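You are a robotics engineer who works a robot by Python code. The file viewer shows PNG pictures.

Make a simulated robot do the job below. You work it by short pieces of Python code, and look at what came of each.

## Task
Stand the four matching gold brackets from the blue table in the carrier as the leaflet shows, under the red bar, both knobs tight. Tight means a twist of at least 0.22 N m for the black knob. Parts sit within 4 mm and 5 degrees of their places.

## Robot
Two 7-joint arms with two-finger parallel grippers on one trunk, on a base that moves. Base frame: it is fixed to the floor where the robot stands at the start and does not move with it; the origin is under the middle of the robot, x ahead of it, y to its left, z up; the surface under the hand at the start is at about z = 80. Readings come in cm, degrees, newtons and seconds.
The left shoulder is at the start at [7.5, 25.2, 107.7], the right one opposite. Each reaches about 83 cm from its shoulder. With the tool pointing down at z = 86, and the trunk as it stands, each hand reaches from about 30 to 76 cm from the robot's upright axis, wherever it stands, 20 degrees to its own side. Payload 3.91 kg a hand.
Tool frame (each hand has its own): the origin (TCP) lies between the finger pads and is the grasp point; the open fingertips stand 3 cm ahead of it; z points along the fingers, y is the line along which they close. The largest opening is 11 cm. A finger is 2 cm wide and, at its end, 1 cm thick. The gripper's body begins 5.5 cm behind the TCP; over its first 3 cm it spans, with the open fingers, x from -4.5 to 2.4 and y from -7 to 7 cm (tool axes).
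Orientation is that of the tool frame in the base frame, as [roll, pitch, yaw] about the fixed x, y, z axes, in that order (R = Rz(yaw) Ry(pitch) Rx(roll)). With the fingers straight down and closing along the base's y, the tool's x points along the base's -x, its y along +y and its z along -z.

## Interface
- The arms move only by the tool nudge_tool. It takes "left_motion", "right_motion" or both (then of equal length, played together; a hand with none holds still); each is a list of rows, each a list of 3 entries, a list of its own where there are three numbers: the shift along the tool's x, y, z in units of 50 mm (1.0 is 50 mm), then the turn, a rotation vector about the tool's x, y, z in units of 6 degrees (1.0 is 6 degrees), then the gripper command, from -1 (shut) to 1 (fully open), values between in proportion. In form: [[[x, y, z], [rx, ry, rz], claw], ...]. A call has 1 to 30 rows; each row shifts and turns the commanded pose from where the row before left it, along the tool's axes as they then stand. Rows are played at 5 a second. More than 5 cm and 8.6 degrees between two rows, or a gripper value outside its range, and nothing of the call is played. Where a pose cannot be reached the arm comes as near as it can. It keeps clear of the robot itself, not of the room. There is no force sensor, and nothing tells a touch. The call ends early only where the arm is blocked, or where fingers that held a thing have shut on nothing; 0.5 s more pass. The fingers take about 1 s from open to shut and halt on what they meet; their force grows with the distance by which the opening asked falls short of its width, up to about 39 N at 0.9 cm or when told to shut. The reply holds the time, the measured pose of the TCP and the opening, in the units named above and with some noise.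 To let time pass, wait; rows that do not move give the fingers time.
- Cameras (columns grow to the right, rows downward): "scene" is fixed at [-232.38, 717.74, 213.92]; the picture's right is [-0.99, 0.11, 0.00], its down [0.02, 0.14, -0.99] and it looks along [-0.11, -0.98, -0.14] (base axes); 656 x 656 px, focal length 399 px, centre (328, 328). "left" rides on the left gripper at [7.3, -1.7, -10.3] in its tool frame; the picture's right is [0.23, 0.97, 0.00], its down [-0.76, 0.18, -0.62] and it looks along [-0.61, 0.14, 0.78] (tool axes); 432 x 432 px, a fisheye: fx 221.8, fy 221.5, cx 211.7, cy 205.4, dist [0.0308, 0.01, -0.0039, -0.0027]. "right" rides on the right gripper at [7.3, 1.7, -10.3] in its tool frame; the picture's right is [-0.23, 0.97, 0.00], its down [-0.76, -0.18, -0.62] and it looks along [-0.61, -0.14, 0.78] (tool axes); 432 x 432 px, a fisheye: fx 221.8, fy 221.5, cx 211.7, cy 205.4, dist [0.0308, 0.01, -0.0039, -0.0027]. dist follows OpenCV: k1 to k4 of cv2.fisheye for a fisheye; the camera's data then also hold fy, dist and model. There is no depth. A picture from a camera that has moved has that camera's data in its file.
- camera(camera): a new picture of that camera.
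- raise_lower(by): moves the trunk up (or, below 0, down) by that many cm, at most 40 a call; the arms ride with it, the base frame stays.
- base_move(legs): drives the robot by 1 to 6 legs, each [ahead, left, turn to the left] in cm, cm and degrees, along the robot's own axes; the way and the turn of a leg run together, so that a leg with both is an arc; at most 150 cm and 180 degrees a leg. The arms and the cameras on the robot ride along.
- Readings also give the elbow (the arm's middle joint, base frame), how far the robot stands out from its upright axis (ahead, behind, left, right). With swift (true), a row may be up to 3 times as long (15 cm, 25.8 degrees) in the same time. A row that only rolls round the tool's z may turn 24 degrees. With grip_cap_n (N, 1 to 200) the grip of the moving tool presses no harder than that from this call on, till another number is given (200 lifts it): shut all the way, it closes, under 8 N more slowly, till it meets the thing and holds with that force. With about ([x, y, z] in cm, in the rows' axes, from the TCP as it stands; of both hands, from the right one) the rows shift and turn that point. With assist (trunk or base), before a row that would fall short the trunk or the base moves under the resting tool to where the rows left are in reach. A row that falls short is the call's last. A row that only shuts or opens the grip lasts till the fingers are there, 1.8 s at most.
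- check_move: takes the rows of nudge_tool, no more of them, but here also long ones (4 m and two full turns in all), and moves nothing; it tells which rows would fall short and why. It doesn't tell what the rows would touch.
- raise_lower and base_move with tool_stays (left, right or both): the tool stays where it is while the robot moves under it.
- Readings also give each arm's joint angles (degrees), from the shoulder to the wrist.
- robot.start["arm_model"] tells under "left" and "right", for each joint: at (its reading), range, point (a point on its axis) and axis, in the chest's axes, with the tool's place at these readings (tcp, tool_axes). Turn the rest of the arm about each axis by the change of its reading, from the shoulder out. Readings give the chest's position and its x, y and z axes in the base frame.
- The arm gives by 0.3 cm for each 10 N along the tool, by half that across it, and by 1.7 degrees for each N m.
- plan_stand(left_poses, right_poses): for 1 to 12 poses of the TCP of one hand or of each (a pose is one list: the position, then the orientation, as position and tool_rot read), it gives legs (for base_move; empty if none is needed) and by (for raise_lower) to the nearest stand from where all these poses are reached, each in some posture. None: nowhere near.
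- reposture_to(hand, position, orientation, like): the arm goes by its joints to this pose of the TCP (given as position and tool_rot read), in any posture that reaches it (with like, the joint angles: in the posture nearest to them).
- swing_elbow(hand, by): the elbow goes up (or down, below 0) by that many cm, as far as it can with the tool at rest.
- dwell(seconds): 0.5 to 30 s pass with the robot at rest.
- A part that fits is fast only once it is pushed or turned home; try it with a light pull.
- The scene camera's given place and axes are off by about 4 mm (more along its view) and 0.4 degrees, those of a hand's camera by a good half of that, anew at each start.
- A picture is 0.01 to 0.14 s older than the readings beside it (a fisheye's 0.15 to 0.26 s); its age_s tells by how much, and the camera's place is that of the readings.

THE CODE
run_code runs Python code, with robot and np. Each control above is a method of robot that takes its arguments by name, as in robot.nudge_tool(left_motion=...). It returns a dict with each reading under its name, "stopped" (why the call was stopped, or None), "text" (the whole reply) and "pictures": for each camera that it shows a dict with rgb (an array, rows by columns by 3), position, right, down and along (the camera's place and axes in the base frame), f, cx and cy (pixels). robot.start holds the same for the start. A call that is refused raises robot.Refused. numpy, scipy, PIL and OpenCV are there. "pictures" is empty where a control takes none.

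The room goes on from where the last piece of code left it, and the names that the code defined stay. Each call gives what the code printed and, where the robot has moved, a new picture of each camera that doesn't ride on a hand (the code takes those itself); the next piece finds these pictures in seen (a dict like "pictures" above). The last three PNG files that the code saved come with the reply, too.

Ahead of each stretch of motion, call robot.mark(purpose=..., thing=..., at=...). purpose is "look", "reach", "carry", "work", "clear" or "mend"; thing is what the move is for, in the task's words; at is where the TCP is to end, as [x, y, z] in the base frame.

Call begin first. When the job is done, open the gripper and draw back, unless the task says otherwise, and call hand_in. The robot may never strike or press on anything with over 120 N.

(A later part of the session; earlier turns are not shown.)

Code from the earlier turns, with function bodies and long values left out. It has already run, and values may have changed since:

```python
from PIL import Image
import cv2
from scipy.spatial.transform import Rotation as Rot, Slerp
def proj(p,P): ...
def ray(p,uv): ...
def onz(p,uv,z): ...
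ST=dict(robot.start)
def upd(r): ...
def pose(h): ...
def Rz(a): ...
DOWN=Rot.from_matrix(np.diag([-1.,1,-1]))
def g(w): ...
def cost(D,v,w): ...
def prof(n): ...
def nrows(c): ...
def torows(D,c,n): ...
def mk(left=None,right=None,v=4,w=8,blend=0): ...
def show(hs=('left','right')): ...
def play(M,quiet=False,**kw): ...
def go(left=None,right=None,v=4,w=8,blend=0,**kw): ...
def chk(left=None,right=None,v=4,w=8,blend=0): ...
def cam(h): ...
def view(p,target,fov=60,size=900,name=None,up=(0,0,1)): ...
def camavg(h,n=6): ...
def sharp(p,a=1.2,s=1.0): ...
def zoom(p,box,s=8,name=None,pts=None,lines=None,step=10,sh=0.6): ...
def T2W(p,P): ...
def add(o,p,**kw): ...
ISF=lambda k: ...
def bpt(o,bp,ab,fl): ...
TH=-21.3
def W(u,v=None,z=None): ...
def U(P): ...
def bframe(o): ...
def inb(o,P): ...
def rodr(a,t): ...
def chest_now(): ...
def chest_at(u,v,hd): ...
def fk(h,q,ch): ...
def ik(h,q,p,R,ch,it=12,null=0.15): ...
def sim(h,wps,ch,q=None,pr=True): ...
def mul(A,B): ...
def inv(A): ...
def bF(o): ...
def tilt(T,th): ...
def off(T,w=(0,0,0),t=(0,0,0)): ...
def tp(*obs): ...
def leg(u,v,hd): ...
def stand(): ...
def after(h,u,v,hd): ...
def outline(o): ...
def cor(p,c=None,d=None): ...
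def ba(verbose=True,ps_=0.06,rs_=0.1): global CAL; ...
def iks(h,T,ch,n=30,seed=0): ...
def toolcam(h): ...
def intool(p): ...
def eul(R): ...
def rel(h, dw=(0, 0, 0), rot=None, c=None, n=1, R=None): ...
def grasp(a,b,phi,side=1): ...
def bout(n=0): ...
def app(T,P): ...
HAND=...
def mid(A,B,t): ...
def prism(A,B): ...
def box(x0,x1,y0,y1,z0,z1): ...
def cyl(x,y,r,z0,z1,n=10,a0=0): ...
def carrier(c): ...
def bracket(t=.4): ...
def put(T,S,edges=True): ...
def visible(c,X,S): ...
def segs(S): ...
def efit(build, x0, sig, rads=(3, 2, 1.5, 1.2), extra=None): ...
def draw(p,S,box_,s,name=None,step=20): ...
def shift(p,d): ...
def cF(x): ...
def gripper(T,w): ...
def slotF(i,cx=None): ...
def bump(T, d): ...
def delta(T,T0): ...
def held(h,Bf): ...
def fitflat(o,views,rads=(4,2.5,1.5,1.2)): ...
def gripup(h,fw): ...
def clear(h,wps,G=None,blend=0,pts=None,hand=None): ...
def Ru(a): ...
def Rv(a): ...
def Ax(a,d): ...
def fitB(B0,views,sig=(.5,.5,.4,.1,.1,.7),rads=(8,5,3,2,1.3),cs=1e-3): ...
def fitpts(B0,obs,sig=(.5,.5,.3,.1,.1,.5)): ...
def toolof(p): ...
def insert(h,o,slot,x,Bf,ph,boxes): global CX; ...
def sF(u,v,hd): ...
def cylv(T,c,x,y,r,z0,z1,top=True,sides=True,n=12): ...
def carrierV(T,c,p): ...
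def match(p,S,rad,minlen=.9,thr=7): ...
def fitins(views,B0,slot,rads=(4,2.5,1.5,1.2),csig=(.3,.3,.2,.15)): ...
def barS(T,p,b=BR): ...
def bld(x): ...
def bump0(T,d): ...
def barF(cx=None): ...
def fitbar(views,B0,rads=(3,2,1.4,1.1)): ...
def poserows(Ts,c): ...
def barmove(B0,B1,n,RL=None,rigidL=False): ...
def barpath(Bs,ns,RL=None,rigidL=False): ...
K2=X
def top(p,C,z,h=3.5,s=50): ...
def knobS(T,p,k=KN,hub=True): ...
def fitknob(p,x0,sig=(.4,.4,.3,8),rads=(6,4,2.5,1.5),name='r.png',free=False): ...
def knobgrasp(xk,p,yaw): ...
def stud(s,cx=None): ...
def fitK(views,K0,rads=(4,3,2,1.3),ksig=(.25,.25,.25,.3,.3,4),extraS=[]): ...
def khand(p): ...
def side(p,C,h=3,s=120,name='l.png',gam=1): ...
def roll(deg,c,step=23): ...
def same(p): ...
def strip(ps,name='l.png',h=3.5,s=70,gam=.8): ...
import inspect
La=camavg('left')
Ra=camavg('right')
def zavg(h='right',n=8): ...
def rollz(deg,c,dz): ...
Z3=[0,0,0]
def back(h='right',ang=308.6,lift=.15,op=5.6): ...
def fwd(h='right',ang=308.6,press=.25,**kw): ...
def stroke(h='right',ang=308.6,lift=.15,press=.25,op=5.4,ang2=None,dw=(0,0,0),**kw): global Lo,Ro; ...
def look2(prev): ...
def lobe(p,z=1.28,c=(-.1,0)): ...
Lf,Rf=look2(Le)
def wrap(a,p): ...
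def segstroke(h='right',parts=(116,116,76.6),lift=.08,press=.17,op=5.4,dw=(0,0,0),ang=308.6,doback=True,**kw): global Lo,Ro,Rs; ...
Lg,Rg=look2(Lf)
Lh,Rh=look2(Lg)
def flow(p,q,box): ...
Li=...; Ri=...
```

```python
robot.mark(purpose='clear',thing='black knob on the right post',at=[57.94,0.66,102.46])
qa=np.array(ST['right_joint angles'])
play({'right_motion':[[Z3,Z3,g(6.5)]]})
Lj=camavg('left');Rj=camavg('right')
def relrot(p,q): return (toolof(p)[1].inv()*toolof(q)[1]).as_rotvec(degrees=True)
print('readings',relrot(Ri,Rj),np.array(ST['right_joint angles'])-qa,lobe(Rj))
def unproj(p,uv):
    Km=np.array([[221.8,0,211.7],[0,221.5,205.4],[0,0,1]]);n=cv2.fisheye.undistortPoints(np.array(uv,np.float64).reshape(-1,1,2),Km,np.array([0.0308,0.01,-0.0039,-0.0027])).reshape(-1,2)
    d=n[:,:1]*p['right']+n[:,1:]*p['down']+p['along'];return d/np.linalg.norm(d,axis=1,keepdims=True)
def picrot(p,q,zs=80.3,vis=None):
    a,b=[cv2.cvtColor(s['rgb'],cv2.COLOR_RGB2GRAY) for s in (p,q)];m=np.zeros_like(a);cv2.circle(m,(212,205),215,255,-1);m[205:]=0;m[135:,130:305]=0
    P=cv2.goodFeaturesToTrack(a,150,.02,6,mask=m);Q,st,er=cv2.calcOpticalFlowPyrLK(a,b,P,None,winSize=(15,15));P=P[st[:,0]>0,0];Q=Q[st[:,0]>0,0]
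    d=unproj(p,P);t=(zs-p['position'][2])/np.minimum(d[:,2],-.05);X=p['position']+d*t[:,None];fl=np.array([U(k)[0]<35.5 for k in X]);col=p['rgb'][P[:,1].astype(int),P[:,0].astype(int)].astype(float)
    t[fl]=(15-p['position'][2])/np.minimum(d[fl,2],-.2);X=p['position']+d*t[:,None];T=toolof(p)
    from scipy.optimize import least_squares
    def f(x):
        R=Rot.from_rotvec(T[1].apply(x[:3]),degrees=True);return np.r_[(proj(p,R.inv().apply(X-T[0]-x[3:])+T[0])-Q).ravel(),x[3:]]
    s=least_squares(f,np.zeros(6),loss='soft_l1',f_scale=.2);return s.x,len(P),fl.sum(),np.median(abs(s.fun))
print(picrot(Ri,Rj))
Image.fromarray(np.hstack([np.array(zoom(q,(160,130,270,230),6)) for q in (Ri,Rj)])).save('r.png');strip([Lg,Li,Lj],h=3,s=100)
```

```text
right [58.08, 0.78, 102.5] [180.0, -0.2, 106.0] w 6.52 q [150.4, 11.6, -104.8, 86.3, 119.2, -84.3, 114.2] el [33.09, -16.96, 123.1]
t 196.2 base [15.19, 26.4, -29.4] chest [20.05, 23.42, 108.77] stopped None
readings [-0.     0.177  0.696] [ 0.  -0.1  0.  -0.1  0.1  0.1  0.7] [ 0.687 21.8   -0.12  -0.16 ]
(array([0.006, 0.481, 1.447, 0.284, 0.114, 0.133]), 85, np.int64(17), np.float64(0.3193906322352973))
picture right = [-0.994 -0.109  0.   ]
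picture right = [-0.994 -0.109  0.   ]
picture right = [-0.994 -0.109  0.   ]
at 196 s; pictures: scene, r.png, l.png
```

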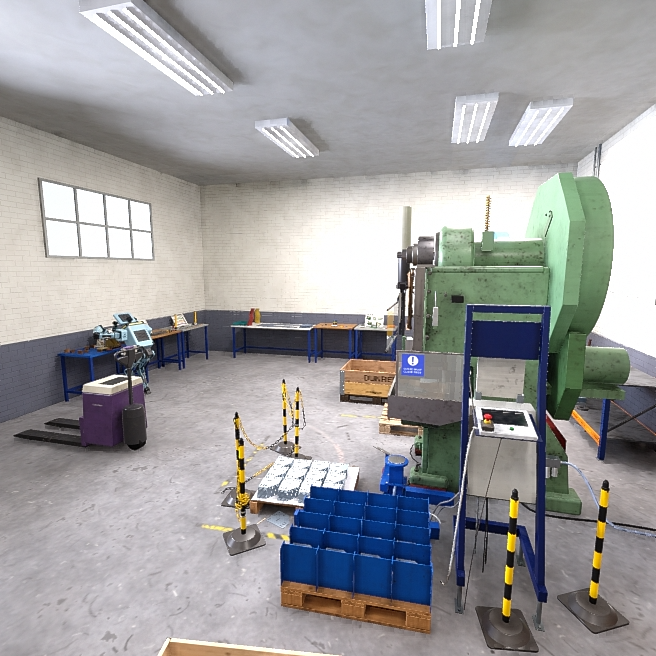

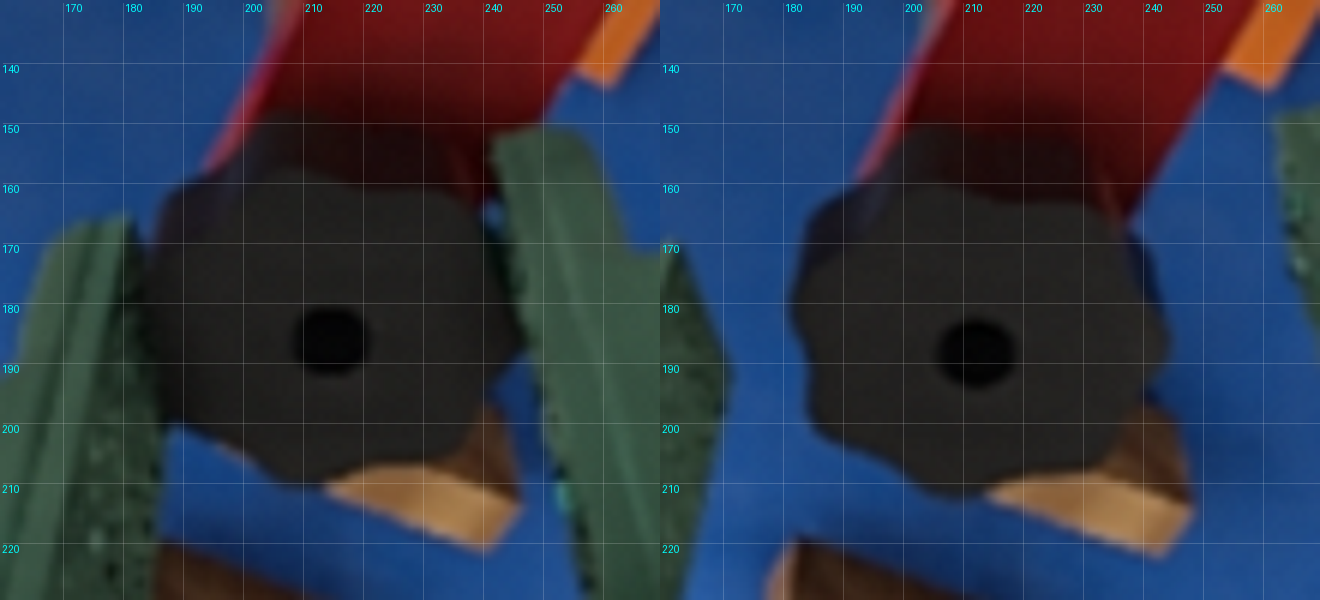

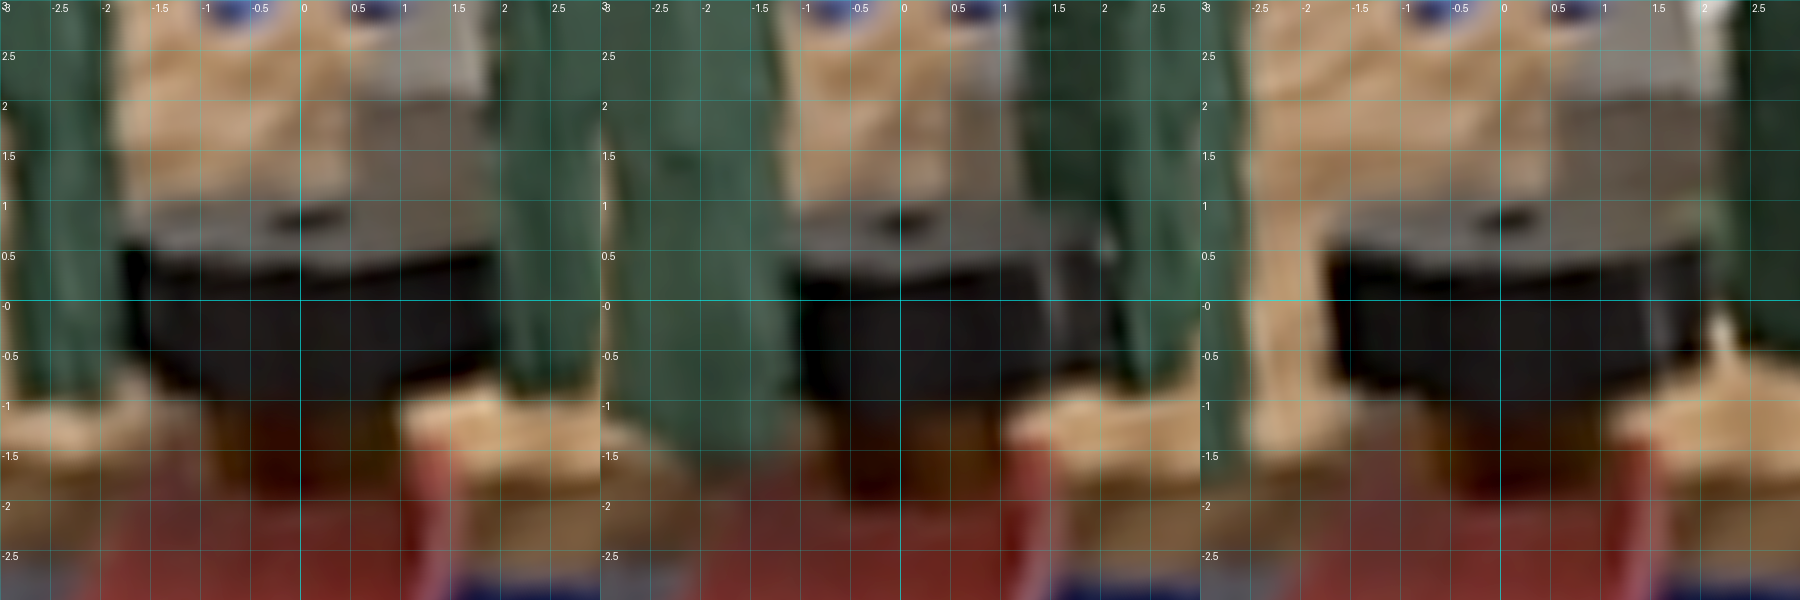

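```python
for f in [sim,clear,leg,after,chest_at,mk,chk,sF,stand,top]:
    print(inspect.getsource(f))
print(K2,U(K2) if abs(K2[0]-95)>1 else '')
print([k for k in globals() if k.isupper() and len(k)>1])
```

```text
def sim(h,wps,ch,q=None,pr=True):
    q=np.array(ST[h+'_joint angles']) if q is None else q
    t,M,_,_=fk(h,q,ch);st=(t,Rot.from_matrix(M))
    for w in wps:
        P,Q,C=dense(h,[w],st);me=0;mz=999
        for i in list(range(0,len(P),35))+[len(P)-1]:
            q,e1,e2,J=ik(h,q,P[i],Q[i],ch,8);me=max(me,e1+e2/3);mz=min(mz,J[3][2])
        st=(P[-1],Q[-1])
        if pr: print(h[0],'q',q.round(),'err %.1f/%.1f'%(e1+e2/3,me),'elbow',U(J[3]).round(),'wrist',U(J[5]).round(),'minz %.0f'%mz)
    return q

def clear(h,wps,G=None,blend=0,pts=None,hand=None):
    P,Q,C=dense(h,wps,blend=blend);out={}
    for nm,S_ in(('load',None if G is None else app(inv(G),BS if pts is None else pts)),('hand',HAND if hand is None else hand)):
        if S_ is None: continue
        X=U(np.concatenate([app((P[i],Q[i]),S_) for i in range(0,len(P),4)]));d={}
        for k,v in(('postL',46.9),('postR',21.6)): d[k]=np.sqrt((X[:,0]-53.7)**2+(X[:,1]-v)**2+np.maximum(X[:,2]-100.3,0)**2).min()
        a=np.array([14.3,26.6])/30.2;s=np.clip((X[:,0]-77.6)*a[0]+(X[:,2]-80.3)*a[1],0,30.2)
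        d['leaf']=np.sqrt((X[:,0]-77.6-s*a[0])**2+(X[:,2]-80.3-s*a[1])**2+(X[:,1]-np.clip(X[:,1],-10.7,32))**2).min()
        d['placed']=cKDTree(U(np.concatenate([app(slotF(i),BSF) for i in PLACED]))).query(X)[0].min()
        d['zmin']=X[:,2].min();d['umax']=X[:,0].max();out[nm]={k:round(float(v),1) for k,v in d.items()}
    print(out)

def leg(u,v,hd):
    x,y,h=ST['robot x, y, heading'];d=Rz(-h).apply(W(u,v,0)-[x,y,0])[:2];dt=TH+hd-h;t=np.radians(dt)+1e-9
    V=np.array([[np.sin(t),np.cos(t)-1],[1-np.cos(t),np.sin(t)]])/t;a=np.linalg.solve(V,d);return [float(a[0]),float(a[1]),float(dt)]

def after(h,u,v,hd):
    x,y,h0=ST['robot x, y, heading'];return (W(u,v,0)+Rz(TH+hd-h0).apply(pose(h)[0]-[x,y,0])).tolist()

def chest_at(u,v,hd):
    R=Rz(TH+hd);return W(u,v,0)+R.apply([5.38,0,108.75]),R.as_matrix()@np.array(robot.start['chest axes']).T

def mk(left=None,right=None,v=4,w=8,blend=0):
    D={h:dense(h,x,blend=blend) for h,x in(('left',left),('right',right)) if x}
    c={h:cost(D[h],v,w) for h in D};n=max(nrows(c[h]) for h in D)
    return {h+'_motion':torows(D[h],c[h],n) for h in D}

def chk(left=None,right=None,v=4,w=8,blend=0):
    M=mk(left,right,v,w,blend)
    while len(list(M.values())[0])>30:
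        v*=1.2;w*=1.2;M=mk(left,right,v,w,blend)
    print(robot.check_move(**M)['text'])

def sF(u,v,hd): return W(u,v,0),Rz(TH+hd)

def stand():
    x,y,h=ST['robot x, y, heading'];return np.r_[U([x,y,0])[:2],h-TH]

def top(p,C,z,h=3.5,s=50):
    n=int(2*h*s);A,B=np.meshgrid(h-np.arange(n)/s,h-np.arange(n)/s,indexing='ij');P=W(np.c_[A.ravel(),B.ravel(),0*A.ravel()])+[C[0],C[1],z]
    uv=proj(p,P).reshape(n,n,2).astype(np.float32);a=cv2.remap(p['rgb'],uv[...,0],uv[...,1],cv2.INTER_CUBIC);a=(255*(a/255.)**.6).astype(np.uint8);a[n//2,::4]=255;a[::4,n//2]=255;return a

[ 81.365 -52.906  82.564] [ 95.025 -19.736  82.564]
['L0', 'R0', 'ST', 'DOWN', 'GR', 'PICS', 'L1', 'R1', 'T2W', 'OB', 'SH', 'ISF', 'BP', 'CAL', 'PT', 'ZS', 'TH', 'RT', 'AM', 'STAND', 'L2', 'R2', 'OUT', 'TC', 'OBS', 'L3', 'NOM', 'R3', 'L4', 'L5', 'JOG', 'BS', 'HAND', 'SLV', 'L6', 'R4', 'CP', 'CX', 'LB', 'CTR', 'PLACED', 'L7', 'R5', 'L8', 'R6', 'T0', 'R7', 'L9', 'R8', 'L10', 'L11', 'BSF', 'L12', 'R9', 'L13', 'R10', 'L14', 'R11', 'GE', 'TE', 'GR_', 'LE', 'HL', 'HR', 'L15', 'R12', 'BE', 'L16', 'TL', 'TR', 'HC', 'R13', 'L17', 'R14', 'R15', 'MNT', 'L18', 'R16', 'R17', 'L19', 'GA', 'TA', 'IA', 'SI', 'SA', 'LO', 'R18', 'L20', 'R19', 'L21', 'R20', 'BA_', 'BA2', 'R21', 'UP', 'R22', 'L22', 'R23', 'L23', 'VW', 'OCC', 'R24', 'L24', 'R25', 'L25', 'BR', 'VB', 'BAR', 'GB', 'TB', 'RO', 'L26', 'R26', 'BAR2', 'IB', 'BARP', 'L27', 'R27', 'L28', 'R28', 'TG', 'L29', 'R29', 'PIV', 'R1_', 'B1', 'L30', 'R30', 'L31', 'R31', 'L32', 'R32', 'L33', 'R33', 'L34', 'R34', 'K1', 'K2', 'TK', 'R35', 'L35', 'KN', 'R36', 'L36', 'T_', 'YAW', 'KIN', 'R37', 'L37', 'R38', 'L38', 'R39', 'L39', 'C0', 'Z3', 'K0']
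at 196 s; pictures: none, as the robot has not moved
```

```python
pR,RR=pose('right');pL,RL=pose('left')
wr=[(pR+[0,0,4],RR,g(7)),(pR+W(0,-10,9),Rz(TH-10)*DOWN,g(7))]
q=sim('right',wr,chest_now())
for S in [(22,3,18),(21,5,10),(21,10,20),(21,15,15),(20,0,0)]:
    for yaw in (20,45):
        print(S,yaw);R=Rz(TH+yaw)*DOWN
        sim('right',[(K2+W(-14,-3,22),R),(K2+W(-1,-1,9),R),(K2+[0,0,1.3],R)],chest_at(*S),q)
for yaw in (0,20,35,45,60,90):
    X=U(app((K2+[0,0,1.3],Rz(TH+yaw)*DOWN),HAND));print(yaw,X.max(0),X.min(0))
```

```text
r q [ 151.   11. -100.   83.  119.  -91.  114.] err 0.0/0.0 elbow [ 37.  -4. 124.] wrist [ 54.  22. 125.] minz 123
r q [ 149.   24.  -90.   84.  114. -103.   65.] err 0.0/0.0 elbow [ 35. -11. 122.] wrist [ 54.  12. 130.] minz 122
(22, 3, 18) 20
r q [ 146.   67.  -95.   96.  102. -107.   28.] err 0.0/0.0 elbow [ 59. -42. 114.] wrist [ 81. -23. 124.] minz 114
r q [129.  50. -99.  63.  96. -90.  11.] err 0.0/0.0 elbow [ 66. -34. 110.] wrist [ 94. -21. 111.] minz 110
r q [121.  47. -98.  59.  94. -82.  10.] err 0.0/0.0 elbow [ 67. -32. 107.] wrist [ 95. -20. 103.] minz 107
(22, 3, 18) 45
r q [ 145.   67.  -93.   96.  101. -107.    3.] err 0.0/0.0 elbow [ 59. -42. 114.] wrist [ 81. -23. 124.] minz 114
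r q [129.  50. -98.  63.  95. -90. -14.] err 0.0/0.0 elbow [ 66. -34. 110.] wrist [ 94. -21. 111.] minz 110
r q [120.  47. -98.  59.  94. -82. -15.] err 0.0/0.0 elbow [ 67. -32. 107.] wrist [ 95. -20. 103.] minz 107
(21, 5, 10) 20
r q [ 144.   54.  -96.   85.  102. -104.   21.] err 0.0/0.0 elbow [ 57. -40. 116.] wrist [ 81. -23. 124.] minz 116
r q [127.  32. -98.  43.  97. -90.   0.] err 0.0/0.0 elbow [ 64. -29. 110.] wrist [ 94. -21. 111.] minz 110
r q [119.  28. -98.  35.  96. -83.  -3.] err 0.0/0.0 elbow [ 65. -26. 106.] wrist [ 95. -20. 103.] minz 106
(21, 5, 10) 45
r q [ 143.   55.  -94.   85.  101. -104.   -4.] err 0.0/0.0 elbow [ 57. -40. 115.] wrist [ 81. -23. 124.] minz 115
r q [127.  32. -98.  43.  97. -90. -25.] err 0.0/0.0 elbow [ 64. -29. 110.] wrist [ 94. -21. 111.] minz 110
r q [119.  28. -97.  35.  95. -84. -28.] err 0.0/0.0 elbow [ 65. -26. 106.] wrist [ 95. -20. 103.] minz 106
(21, 10, 20) 20
r q [ 147.   76.  -94.   92.   97. -111.   17.] err 0.0/0.0 elbow [ 56. -38. 112.] wrist [ 81. -23. 124.] minz 112
r q [129.  58. -98.  59.  94. -91.   2.] err 0.0/0.0 elbow [ 64. -29. 110.] wrist [ 94. -21. 111.] minz 110
r q [120.  54. -98.  55.  94. -82.   0.] err 0.0/0.0 elbow [ 65. -28. 107.] wrist [ 95. -20. 103.] minz 107
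(21, 10, 20) 45
r q [ 146.   76.  -93.   92.   97. -111.   -8.] err 0.0/0.0 elbow [ 56. -38. 112.] wrist [ 81. -23. 124.] minz 112
r q [128.  58. -97.  59.  94. -91. -23.] err 0.0/0.0 elbow [ 64. -29. 110.] wrist [ 94. -21. 111.] minz 110
r q [120.  54. -97.  55.  94. -82. -25.] err 0.0/0.0 elbow [ 65. -28. 107.] wrist [ 95. -20. 103.] minz 107
(21, 15, 15) 20
r q [ 147.   71.  -95.   84.   96. -109.    8.] err 0.0/0.0 elbow [ 54. -34. 113.] wrist [ 81. -23. 124.] minz 113
r q [128.  50. -98.  47.  95. -91.  -8.] err 0.0/0.0 elbow [ 63. -24. 110.] wrist [ 94. -21. 111.] minz 110
r q [119.  46. -97.  41.  96. -83. -10.] err 0.0/0.0 elbow [ 64. -22. 106.] wrist [ 95. -20. 103.] minz 106
(21, 15, 15) 45
r q [ 146.   71.  -95.   84.   96. -109.  -17.] err 0.0/0.0 elbow [ 54. -34. 113.] wrist [ 81. -23. 124.] minz 113
r q [128.  50. -98.  47.  95. -91. -33.] err 0.0/0.0 elbow [ 63. -24. 110.] wrist [ 94. -21. 111.] minz 110
r q [119.  46. -97.  41.  95. -83. -35.] err 0.0/0.0 elbow [ 64. -22. 106.] wrist [ 95. -20. 103.] minz 106
(20, 0, 0) 20
r q [ 140.   30.  -95.   69.  104. -100.   19.] err 0.0/0.0 elbow [ 56. -39. 117.] wrist [ 81. -23. 124.] minz 117
r q [125.   7. -98.  22.  99. -90.  -5.] err 3.3/3.3 elbow [ 60. -26. 110.] wrist [ 91. -21. 111.] minz 110
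r q [118.   6. -98.  22.  97. -83.  -4.] err 4.5/4.5 elbow [ 60. -26. 106.] wrist [ 91. -20. 103.] minz 106
(20, 0, 0) 45
r q [ 140.   30.  -94.   69.  103. -101.   -6.] err 0.0/0.0 elbow [ 56. -39. 117.] wrist [ 81. -23. 124.] minz 117
r q [125.   7. -97.  22.  98. -90. -30.] err 3.3/3.3 elbow [ 60. -26. 110.] wrist [ 91. -21. 111.] minz 110
r q [118.   6. -98.  22.  97. -84. -29.] err 4.5/4.5 elbow [ 60. -26. 106.] wrist [ 91. -20. 103.] minz 106
0 [100.025 -12.736 102.864] [ 85.525 -26.736  80.864]
20 [101.648 -11.619 102.864] [ 84.73  -27.135  80.864]
35 [102.726 -11.421 102.864] [ 84.949 -28.462  80.864]
45 [103.157 -11.604 102.864] [ 85.479 -29.282  80.864]
60 [103.337 -12.339 102.864] [ 86.811 -29.963  80.864]
90 [102.025 -14.736 102.864] [ 88.025 -29.236  80.864]
at 196 s; pictures: none, as the robot has not moved
```

```python
S=(20.5,14,20);cur=stand()
Thov=mul(mul(sF(*cur),inv(sF(*S))),(W(80,-14,111),Rz(TH+8)*DOWN))
wr=[(pR+[0,0,5],RR,g(7)),(Thov[0],Thov[1],g(7))];wl=[(pL+[0,0,5],RL)]
print(U(Thov[0]));sim('right',wr,chest_now());sim('left',wl,chest_now());clear('right',wr,blend=2);chk(wl,wr,blend=2)
robot.mark(purpose='clear',thing='black knob on the right post',at=Thov[0].tolist())
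r=go(wl,wr,blend=2)
if not r['stopped']:
    robot.mark(purpose='reach',thing='second black knob',at=after('right',*S))
    r=upd(robot.base_move(legs=[leg(*S)]));show();print(stand())
R40=camavg('right');L40=camavg('left')
Image.fromarray(np.hstack([L40['rgb'],R40['rgb']])).resize((1728,864),Image.BICUBIC).save('r.png')
```

```text
[ 43.861 -22.61  111.   ]
r q [152.  11. -99.  82. 120. -92. 113.] err 0.0/0.0 elbow [ 37.  -4. 124.] wrist [ 54.  22. 126.] minz 123
r q [ 158.   68.  -99.   90.  104. -115.   36.] err 0.0/0.0 elbow [ 17. -27. 116.] wrist [ 44. -23. 130.] minz 116
l q [130.  64. -71. 113. 126. -73. -27.] err 0.0/0.0 elbow [ 36.  80. 111.] wrist [ 52.  57. 124.] minz 110
{'hand': {'postL': 18.7, 'postR': 0.3, 'leaf': 26.7, 'placed': 5.9, 'zmin': 99.5, 'umax': 62.2}}
every row is in reach
left [63.84, 21.22, 110.85] [179.9, 45.1, 68.6] w 10.96 q [131.2, 63.6, -71.2, 113.3, 126.3, -72.8, -27.0] el [62.56, 61.39, 111.43]
right [32.39, -37.13, 110.96] [179.7, 0.0, 138.6] w 7.02 q [158.0, 68.4, -98.7, 89.7, 104.1, -115.0, 35.6] el [5.23, -31.24, 116.23]
t 199.4 base [15.19, 26.39, -29.4] chest [20.05, 23.42, 108.76] stopped None
left [69.76, 25.42, 110.93] [179.9, 44.9, 97.9] w 10.96 q [131.2, 63.6, -71.2, 113.2, 126.4, -72.9, -27.1] el [49.28, 59.91, 111.2]
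right [70.62, -40.93, 110.99] [179.7, 0.2, 167.6] w 7.02 q [158.0, 68.3, -98.7, 89.6, 104.1, -115.0, 35.7] el [44.15, -49.22, 115.96]
t 201.9 base [24.6, 6.2, -0.2] chest [30.38, 5.89, 108.72] stopped None
[20.667 14.712 21.1  ]
at 202 s; pictures: scene, r.png
```

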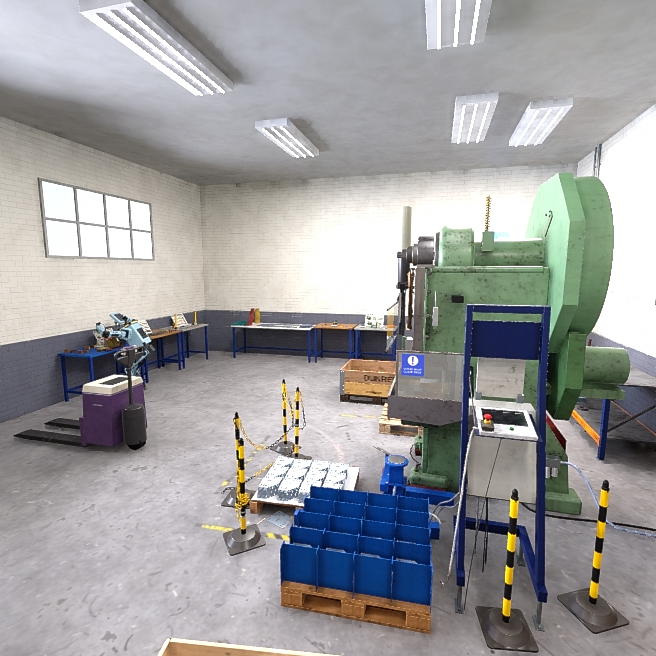

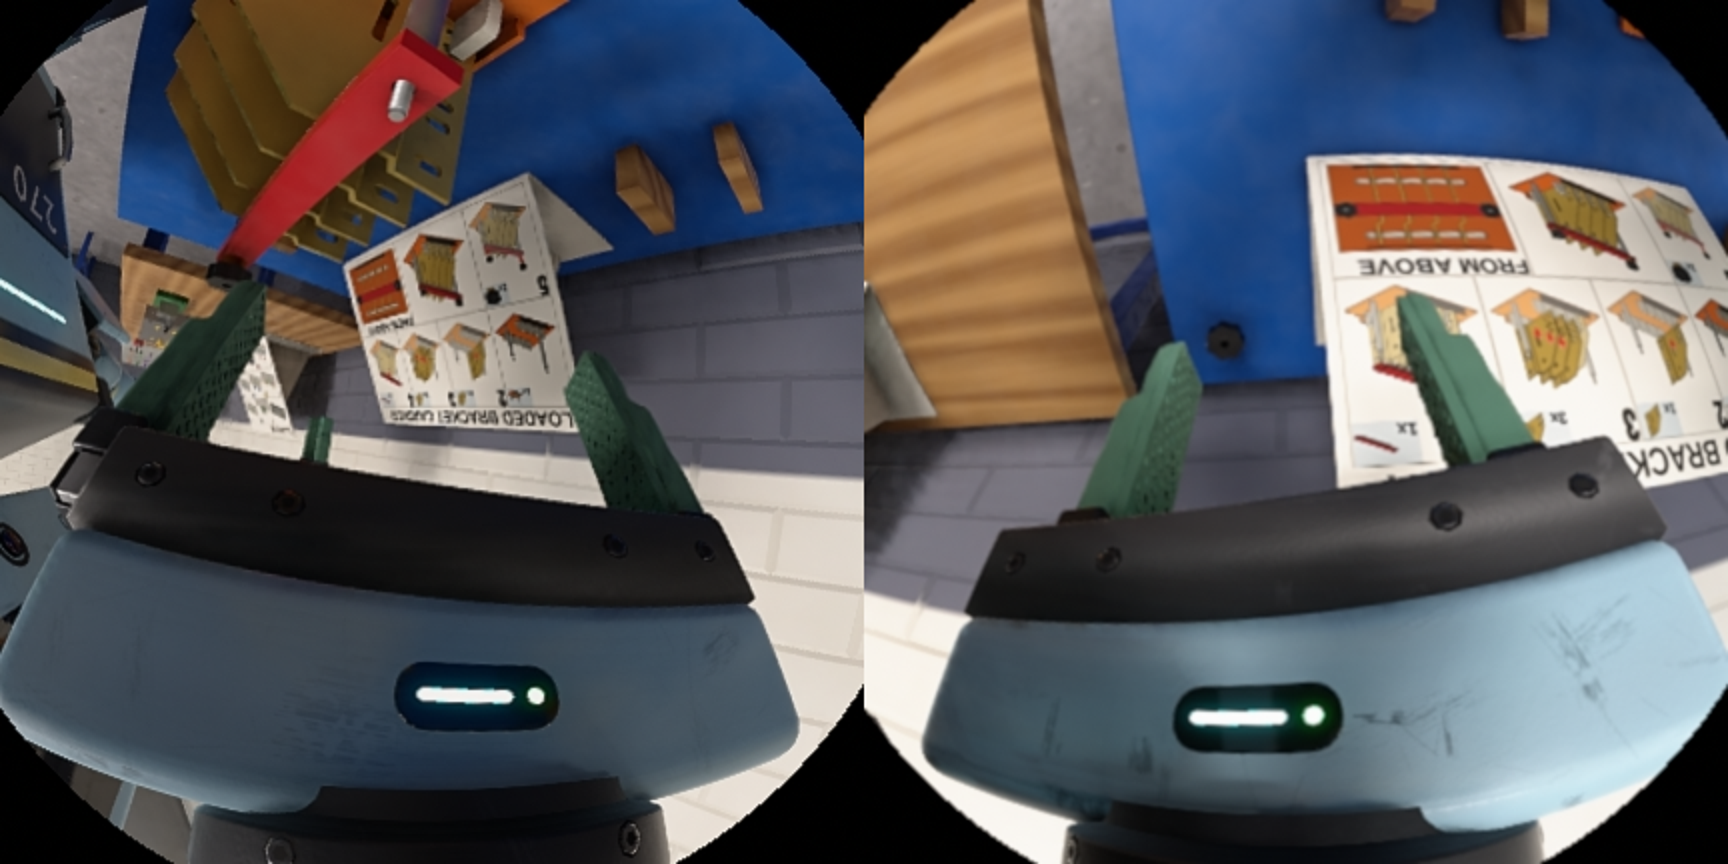

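```python
k=onz(R40,(180.5,170.5),82.6);print(U(k))
print('leaflet foot',U(onz(R40,(221.5,78.5),80.3)),'back foot',U(onz(R40,(226,172),80.3)),'table corner',U(onz(R40,(160,191),80.3)),U(onz(R40,(225,189),80.3)))
zoom(R40,(120,60,300,260),5,'r.png',pts=[K2],lines=[[W(77.6,-10.7,80.3),W(92,-10.7,107)]])
Image.fromarray(top(R40,k,82.6,3.5,100)).save('l.png')
```

```text
[ 94.566 -19.58   82.6  ]
leaflet foot [ 77.707 -10.339  80.3  ] back foot [ 96.988 -10.43   80.3  ] table corner [100.7   -25.581  80.3  ] [101.364 -10.817  80.3  ]
at 202 s; pictures: r.png, l.png
```

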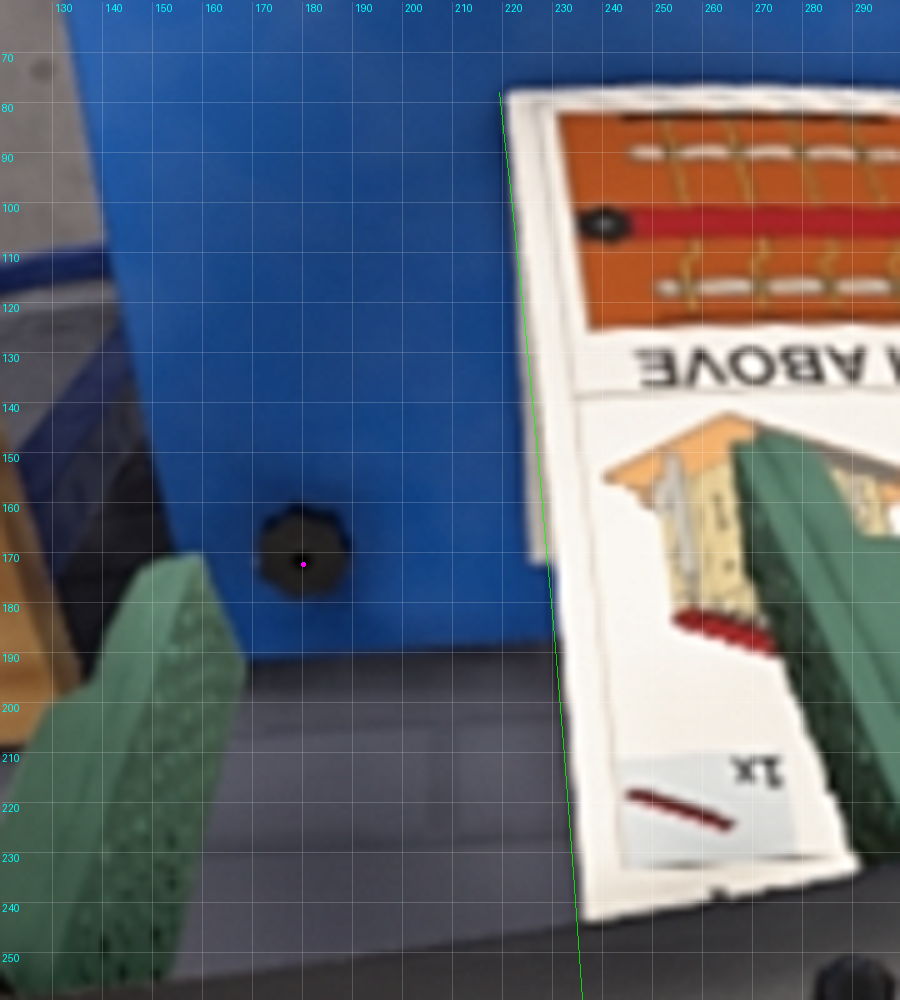

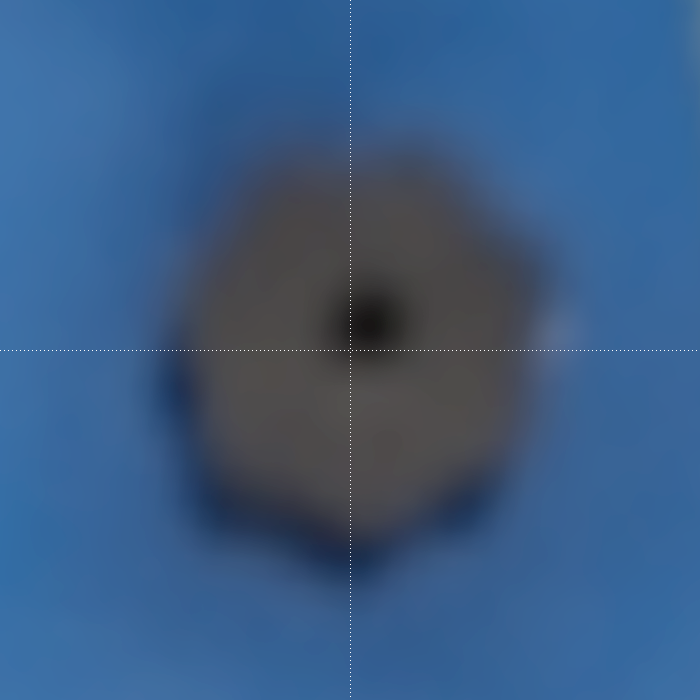

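```python
K2=W(94.82,-19.75,82.6);R=Rz(TH-8)*DOWN
print('wall foot',U(onz(L40,(400,132),0)),U(onz(L40,(400,124),0)))
wr=[(W(84,-21,108),Rz(TH+2)*DOWN,g(6.5)),(K2+W(-.6,-1,8),R,g(6.5))]
sim('right',wr+[(K2+[0,0,1.3],R)],chest_now());clear('right',wr,blend=4);clear('right',wr+[(K2+[0,0,1.3],R)],blend=4);chk(None,wr+[(K2+[0,0,1.3],R)],blend=4)
T=toolof(R40)
for uv in [(68,266),(52,303),(373,219),(386,263),(392,272),(410,290)]:
    d=T[1].inv().apply(ray(R40,uv));c=app(inv(T),R40['position']);print(uv,c+d*(2.4-c[0])/d[0])
```

```text
wall foot [260.465  46.18    0.   ] [245.665  48.179   0.   ]
r q [ 154.   73.  -99.   80.   95. -114.   26.] err 0.0/0.0 elbow [ 58. -31. 114.] wrist [ 84. -21. 127.] minz 114
r q [ 130.   62. -101.   57.   95.  -89.   23.] err 0.0/0.0 elbow [ 64. -26. 110.] wrist [ 94. -21. 110.] minz 110
r q [ 121.   60. -101.   54.   96.  -81.   23.] err 0.0/0.0 elbow [ 65. -25. 107.] wrist [ 95. -20. 103.] minz 107
{'hand': {'postL': 60.1, 'postR': 39.7, 'leaf': 2.8, 'placed': 40.6, 'zmin': 87.7, 'umax': 99.8}}
{'hand': {'postL': 60.1, 'postR': 39.7, 'leaf': 2.8, 'placed': 40.6, 'zmin': 81.0, 'umax': 100.5}}
every row is in reach
(68, 266) [ 2.4   -5.404 -6.   ]
(52, 303) [ 2.4   -5.357 -7.689]
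(373, 219) [ 2.4    5.617 -5.989]
(386, 263) [ 2.4    5.144 -7.62 ]
(392, 272) [ 2.4    5.172 -7.933]
(410, 290) [ 2.4    5.408 -8.585]
at 202 s; pictures: scene
```

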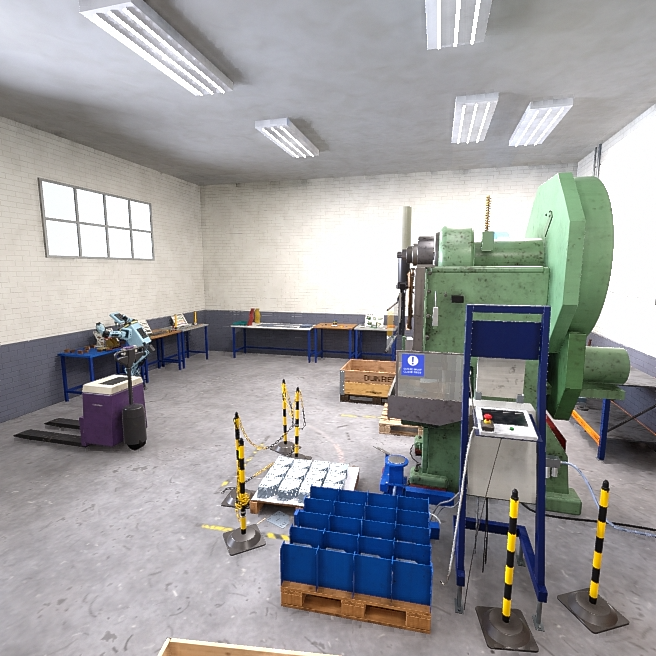

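```python
a=U(L40['position']);da=U(ray(L40,(380,212)));b=U(R40['position']);db=U(ray(R40,(50,270)))
t=np.linalg.solve(np.c_[da[[0,2]],-db[[0,2]]],(b-a)[[0,2]]);wall=a+t[0]*da;print('paint line',wall)
if wall[0]>102.5:
    robot.mark(purpose='reach',thing='second black knob',at=(K2+[0,0,1.3]).tolist())
    go(None,wr,blend=4)
    R41=camavg('right');Image.fromarray(R41['rgb']).resize((864,864),Image.BICUBIC).save('l.png')
    xk=fitknob(R41,[94.82,-19.75,82.6,-23])
```

```text
paint line [ 98.652  50.718 104.157]
at 202 s; pictures: none, as the robot has not moved
```

```python
zoom(L40,(280,100,432,260),6,'l.png');zoom(R40,(0,180,150,340),6,'r.png');zoom(Lj,(280,140,432,300),6,'m.png')
```

```text
at 202 s; pictures: l.png, r.png, m.png
```

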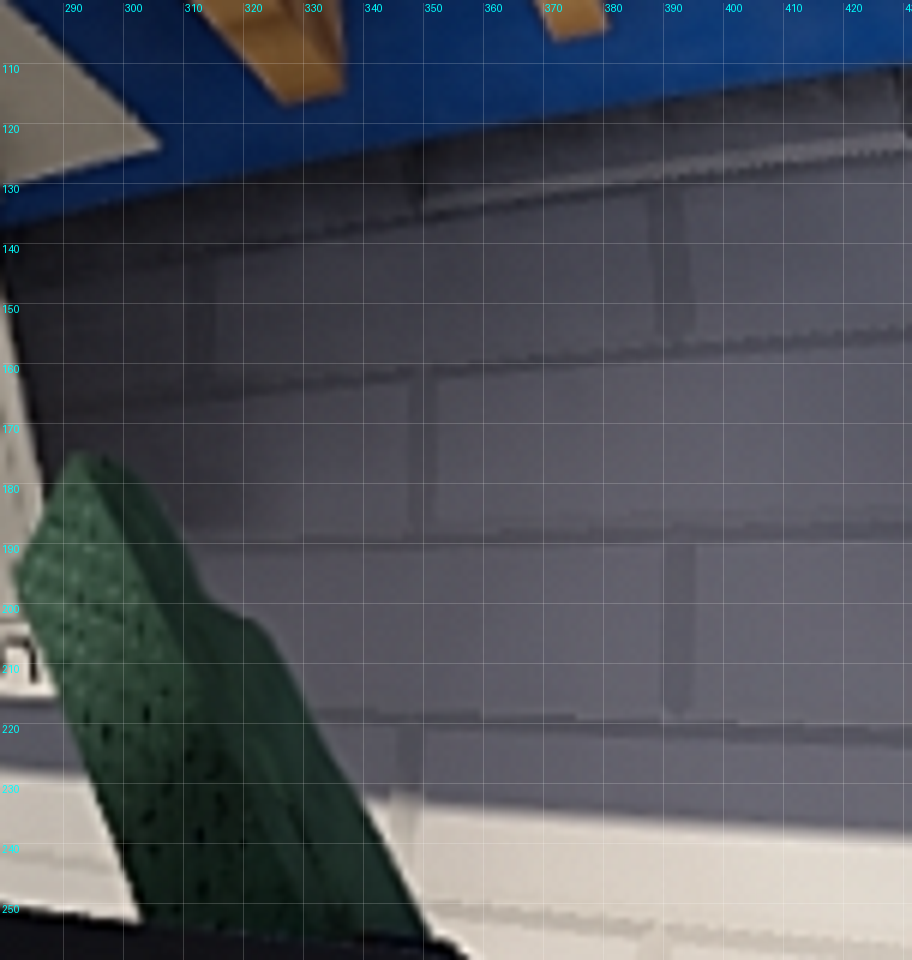

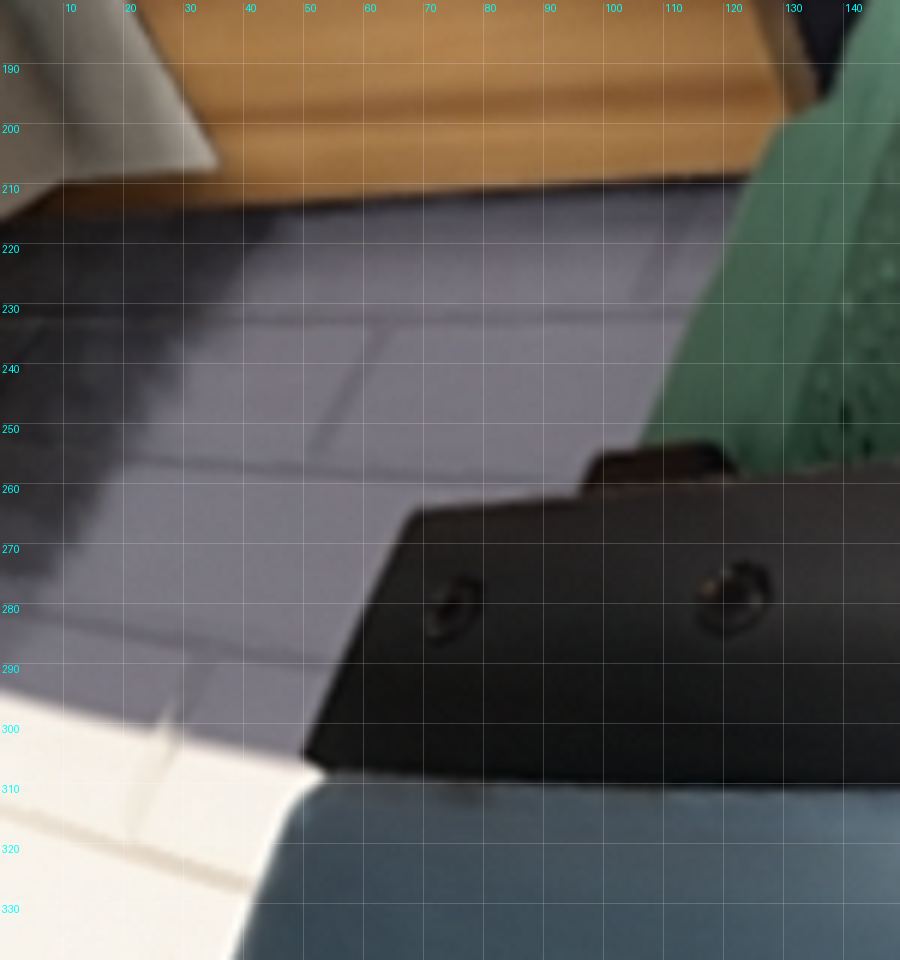

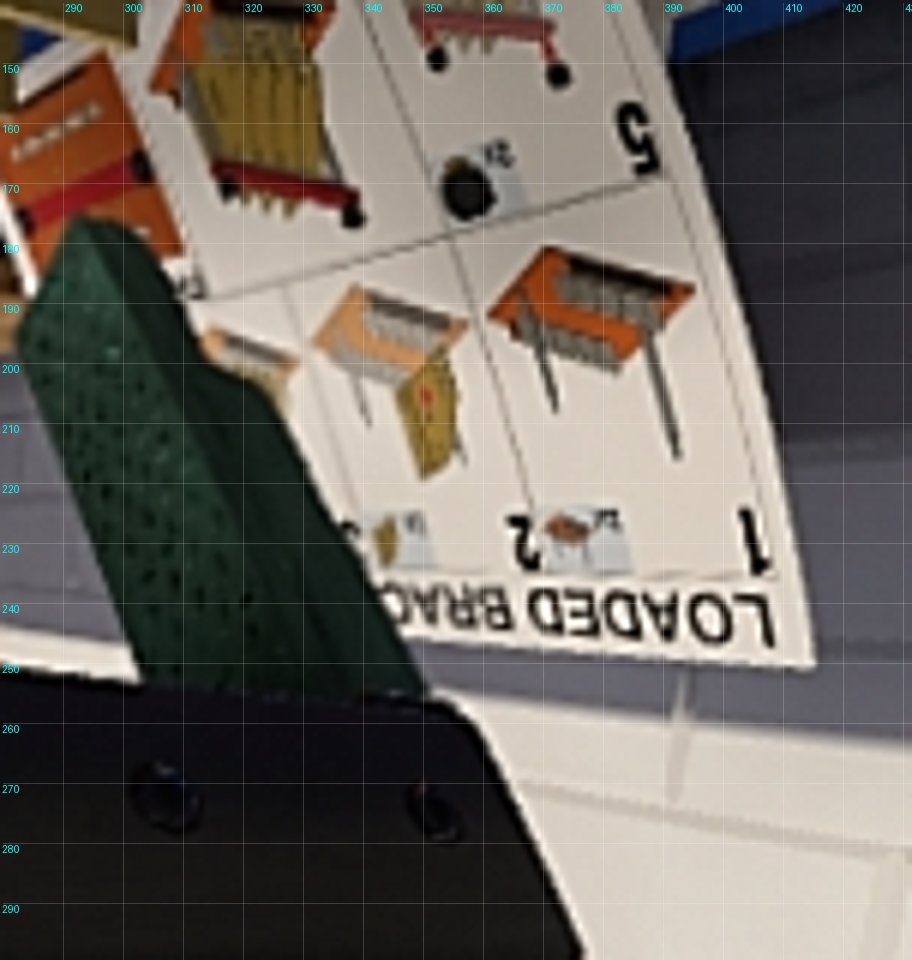

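```python
for pa,pb in (((380,189),(50,257.5)),((380,159),(50,233)),((380,234.5),(40,305))):
    da=U(ray(L40,pa));db=U(ray(R40,pb))
    t=np.linalg.solve(np.c_[da[[0,2]],-db[[0,2]]],(b-a)[[0,2]]);wall=a+t[0]*da;print('line',wall)
if wall[0]>102.5:
    robot.mark(purpose='reach',thing='second black knob',at=(K2+[0,0,1.3]).tolist())
    go(None,wr,blend=4)
    R41=camavg('right');Image.fromarray(R41['rgb']).resize((864,864),Image.BICUBIC).save('l.png')
    xk=fitknob(R41,[94.82,-19.75,82.6,-23])
```

```text
line [103.213  49.821  97.894]
line [103.289  49.996  90.342]
line [104.724  50.061 108.363]
right [80.16, -53.43, 90.45] [179.9, 0.0, 150.6] w 6.48 q [133.2, 61.7, -107.2, 56.9, 98.5, -87.3, 23.5] el [49.71, -47.02, 110.45]
t 204.2 base [24.61, 6.18, -0.2] chest [30.35, 5.89, 108.74] stopped None
n [65] cost/n 0.015
knob [ 95.008 -19.595  82.518 -22.417   2.02    1.79    0.4  ] [0.075 0.03  0.163 2.054]
at 204 s; pictures: scene, l.png, r.png
```

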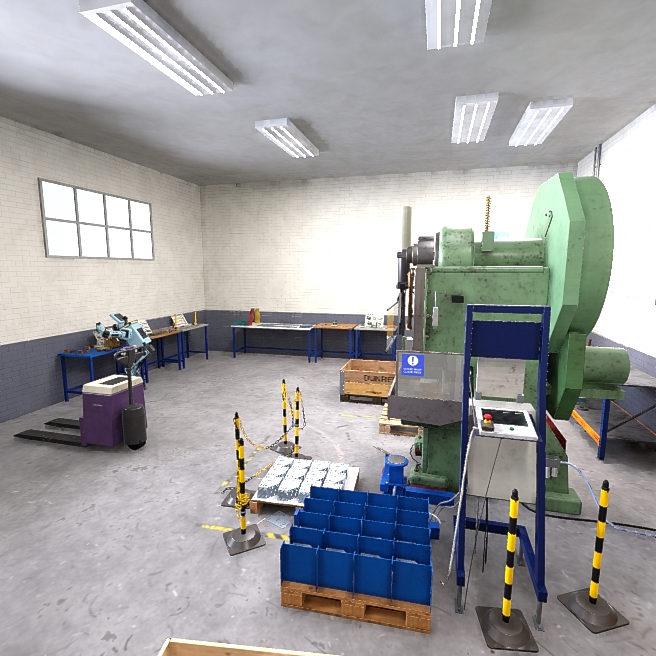

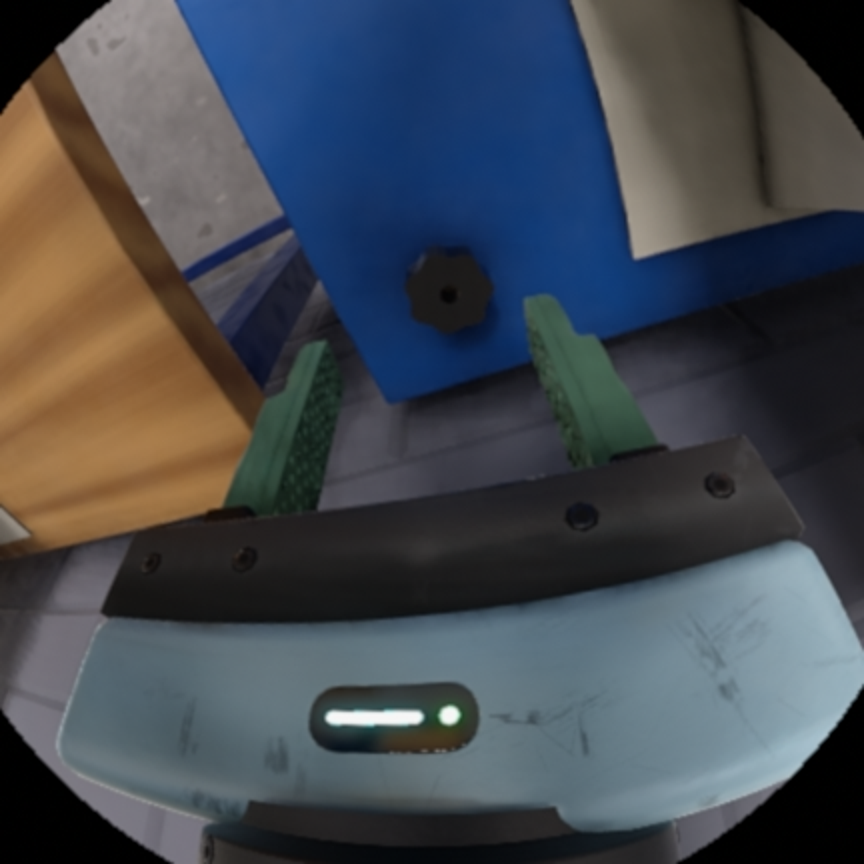

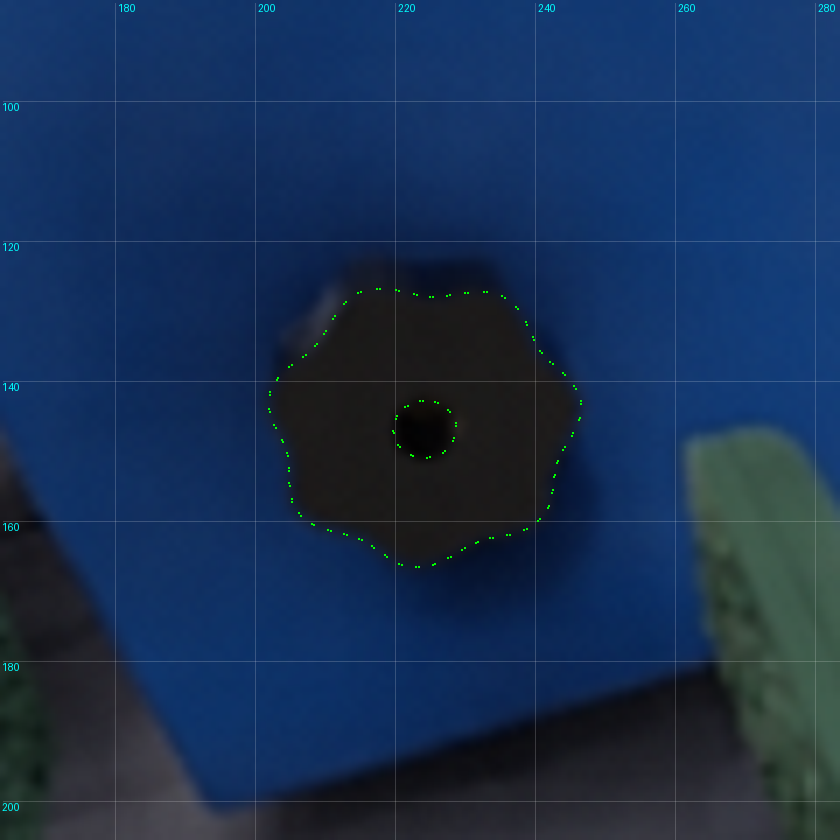

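```python
TK2=knobgrasp(xk,R41,-8);print(U(TK2[0]),eul(TK2[1]))
robot.mark(purpose='reach',thing='second black knob',at=TK2[0].tolist())
r=go(None,[(TK2[0]+[0,0,2.5],TK2[1],g(6)),(TK2[0],TK2[1],g(5.6))],v=3,blend=1.5)
R42=camavg('right',3)
if not r['stopped']: play({'right_motion':[[Z3,Z3,-1]]},grip_cap_n=25)
R43=camavg('right');print(lobe(R42),lobe(R43))
Image.fromarray(np.hstack([np.array(zoom(q,(150,110,280,260),5)) for q in (Ra,R42,R43)])).save('r.png')
```

```text
[ 94.79  -19.818  83.68 ] [180.0, 0.0, 149.14017540644338]
right [81.06, -52.9, 83.51] [179.8, -0.1, 149.2] w 5.57 q [123.7, 58.8, -105.8, 52.9, 99.5, -79.8, 23.8] el [51.46, -46.08, 107.55]
t 205.4 base [24.61, 6.18, -0.2] chest [30.35, 5.9, 108.74] stopped None
right [81.05, -52.91, 83.5] [179.9, -0.1, 149.2] w 3.78 q [123.7, 58.9, -105.8, 53.0, 99.4, -79.8, 23.9] el [51.46, -46.08, 107.55]
t 207.1 base [24.61, 6.18, -0.2] chest [30.36, 5.89, 108.74] stopped None
[ 0.826 11.3    0.    -0.08 ] [ 0.782 12.8    0.04   0.   ]
at 207 s; pictures: scene, r.png
```

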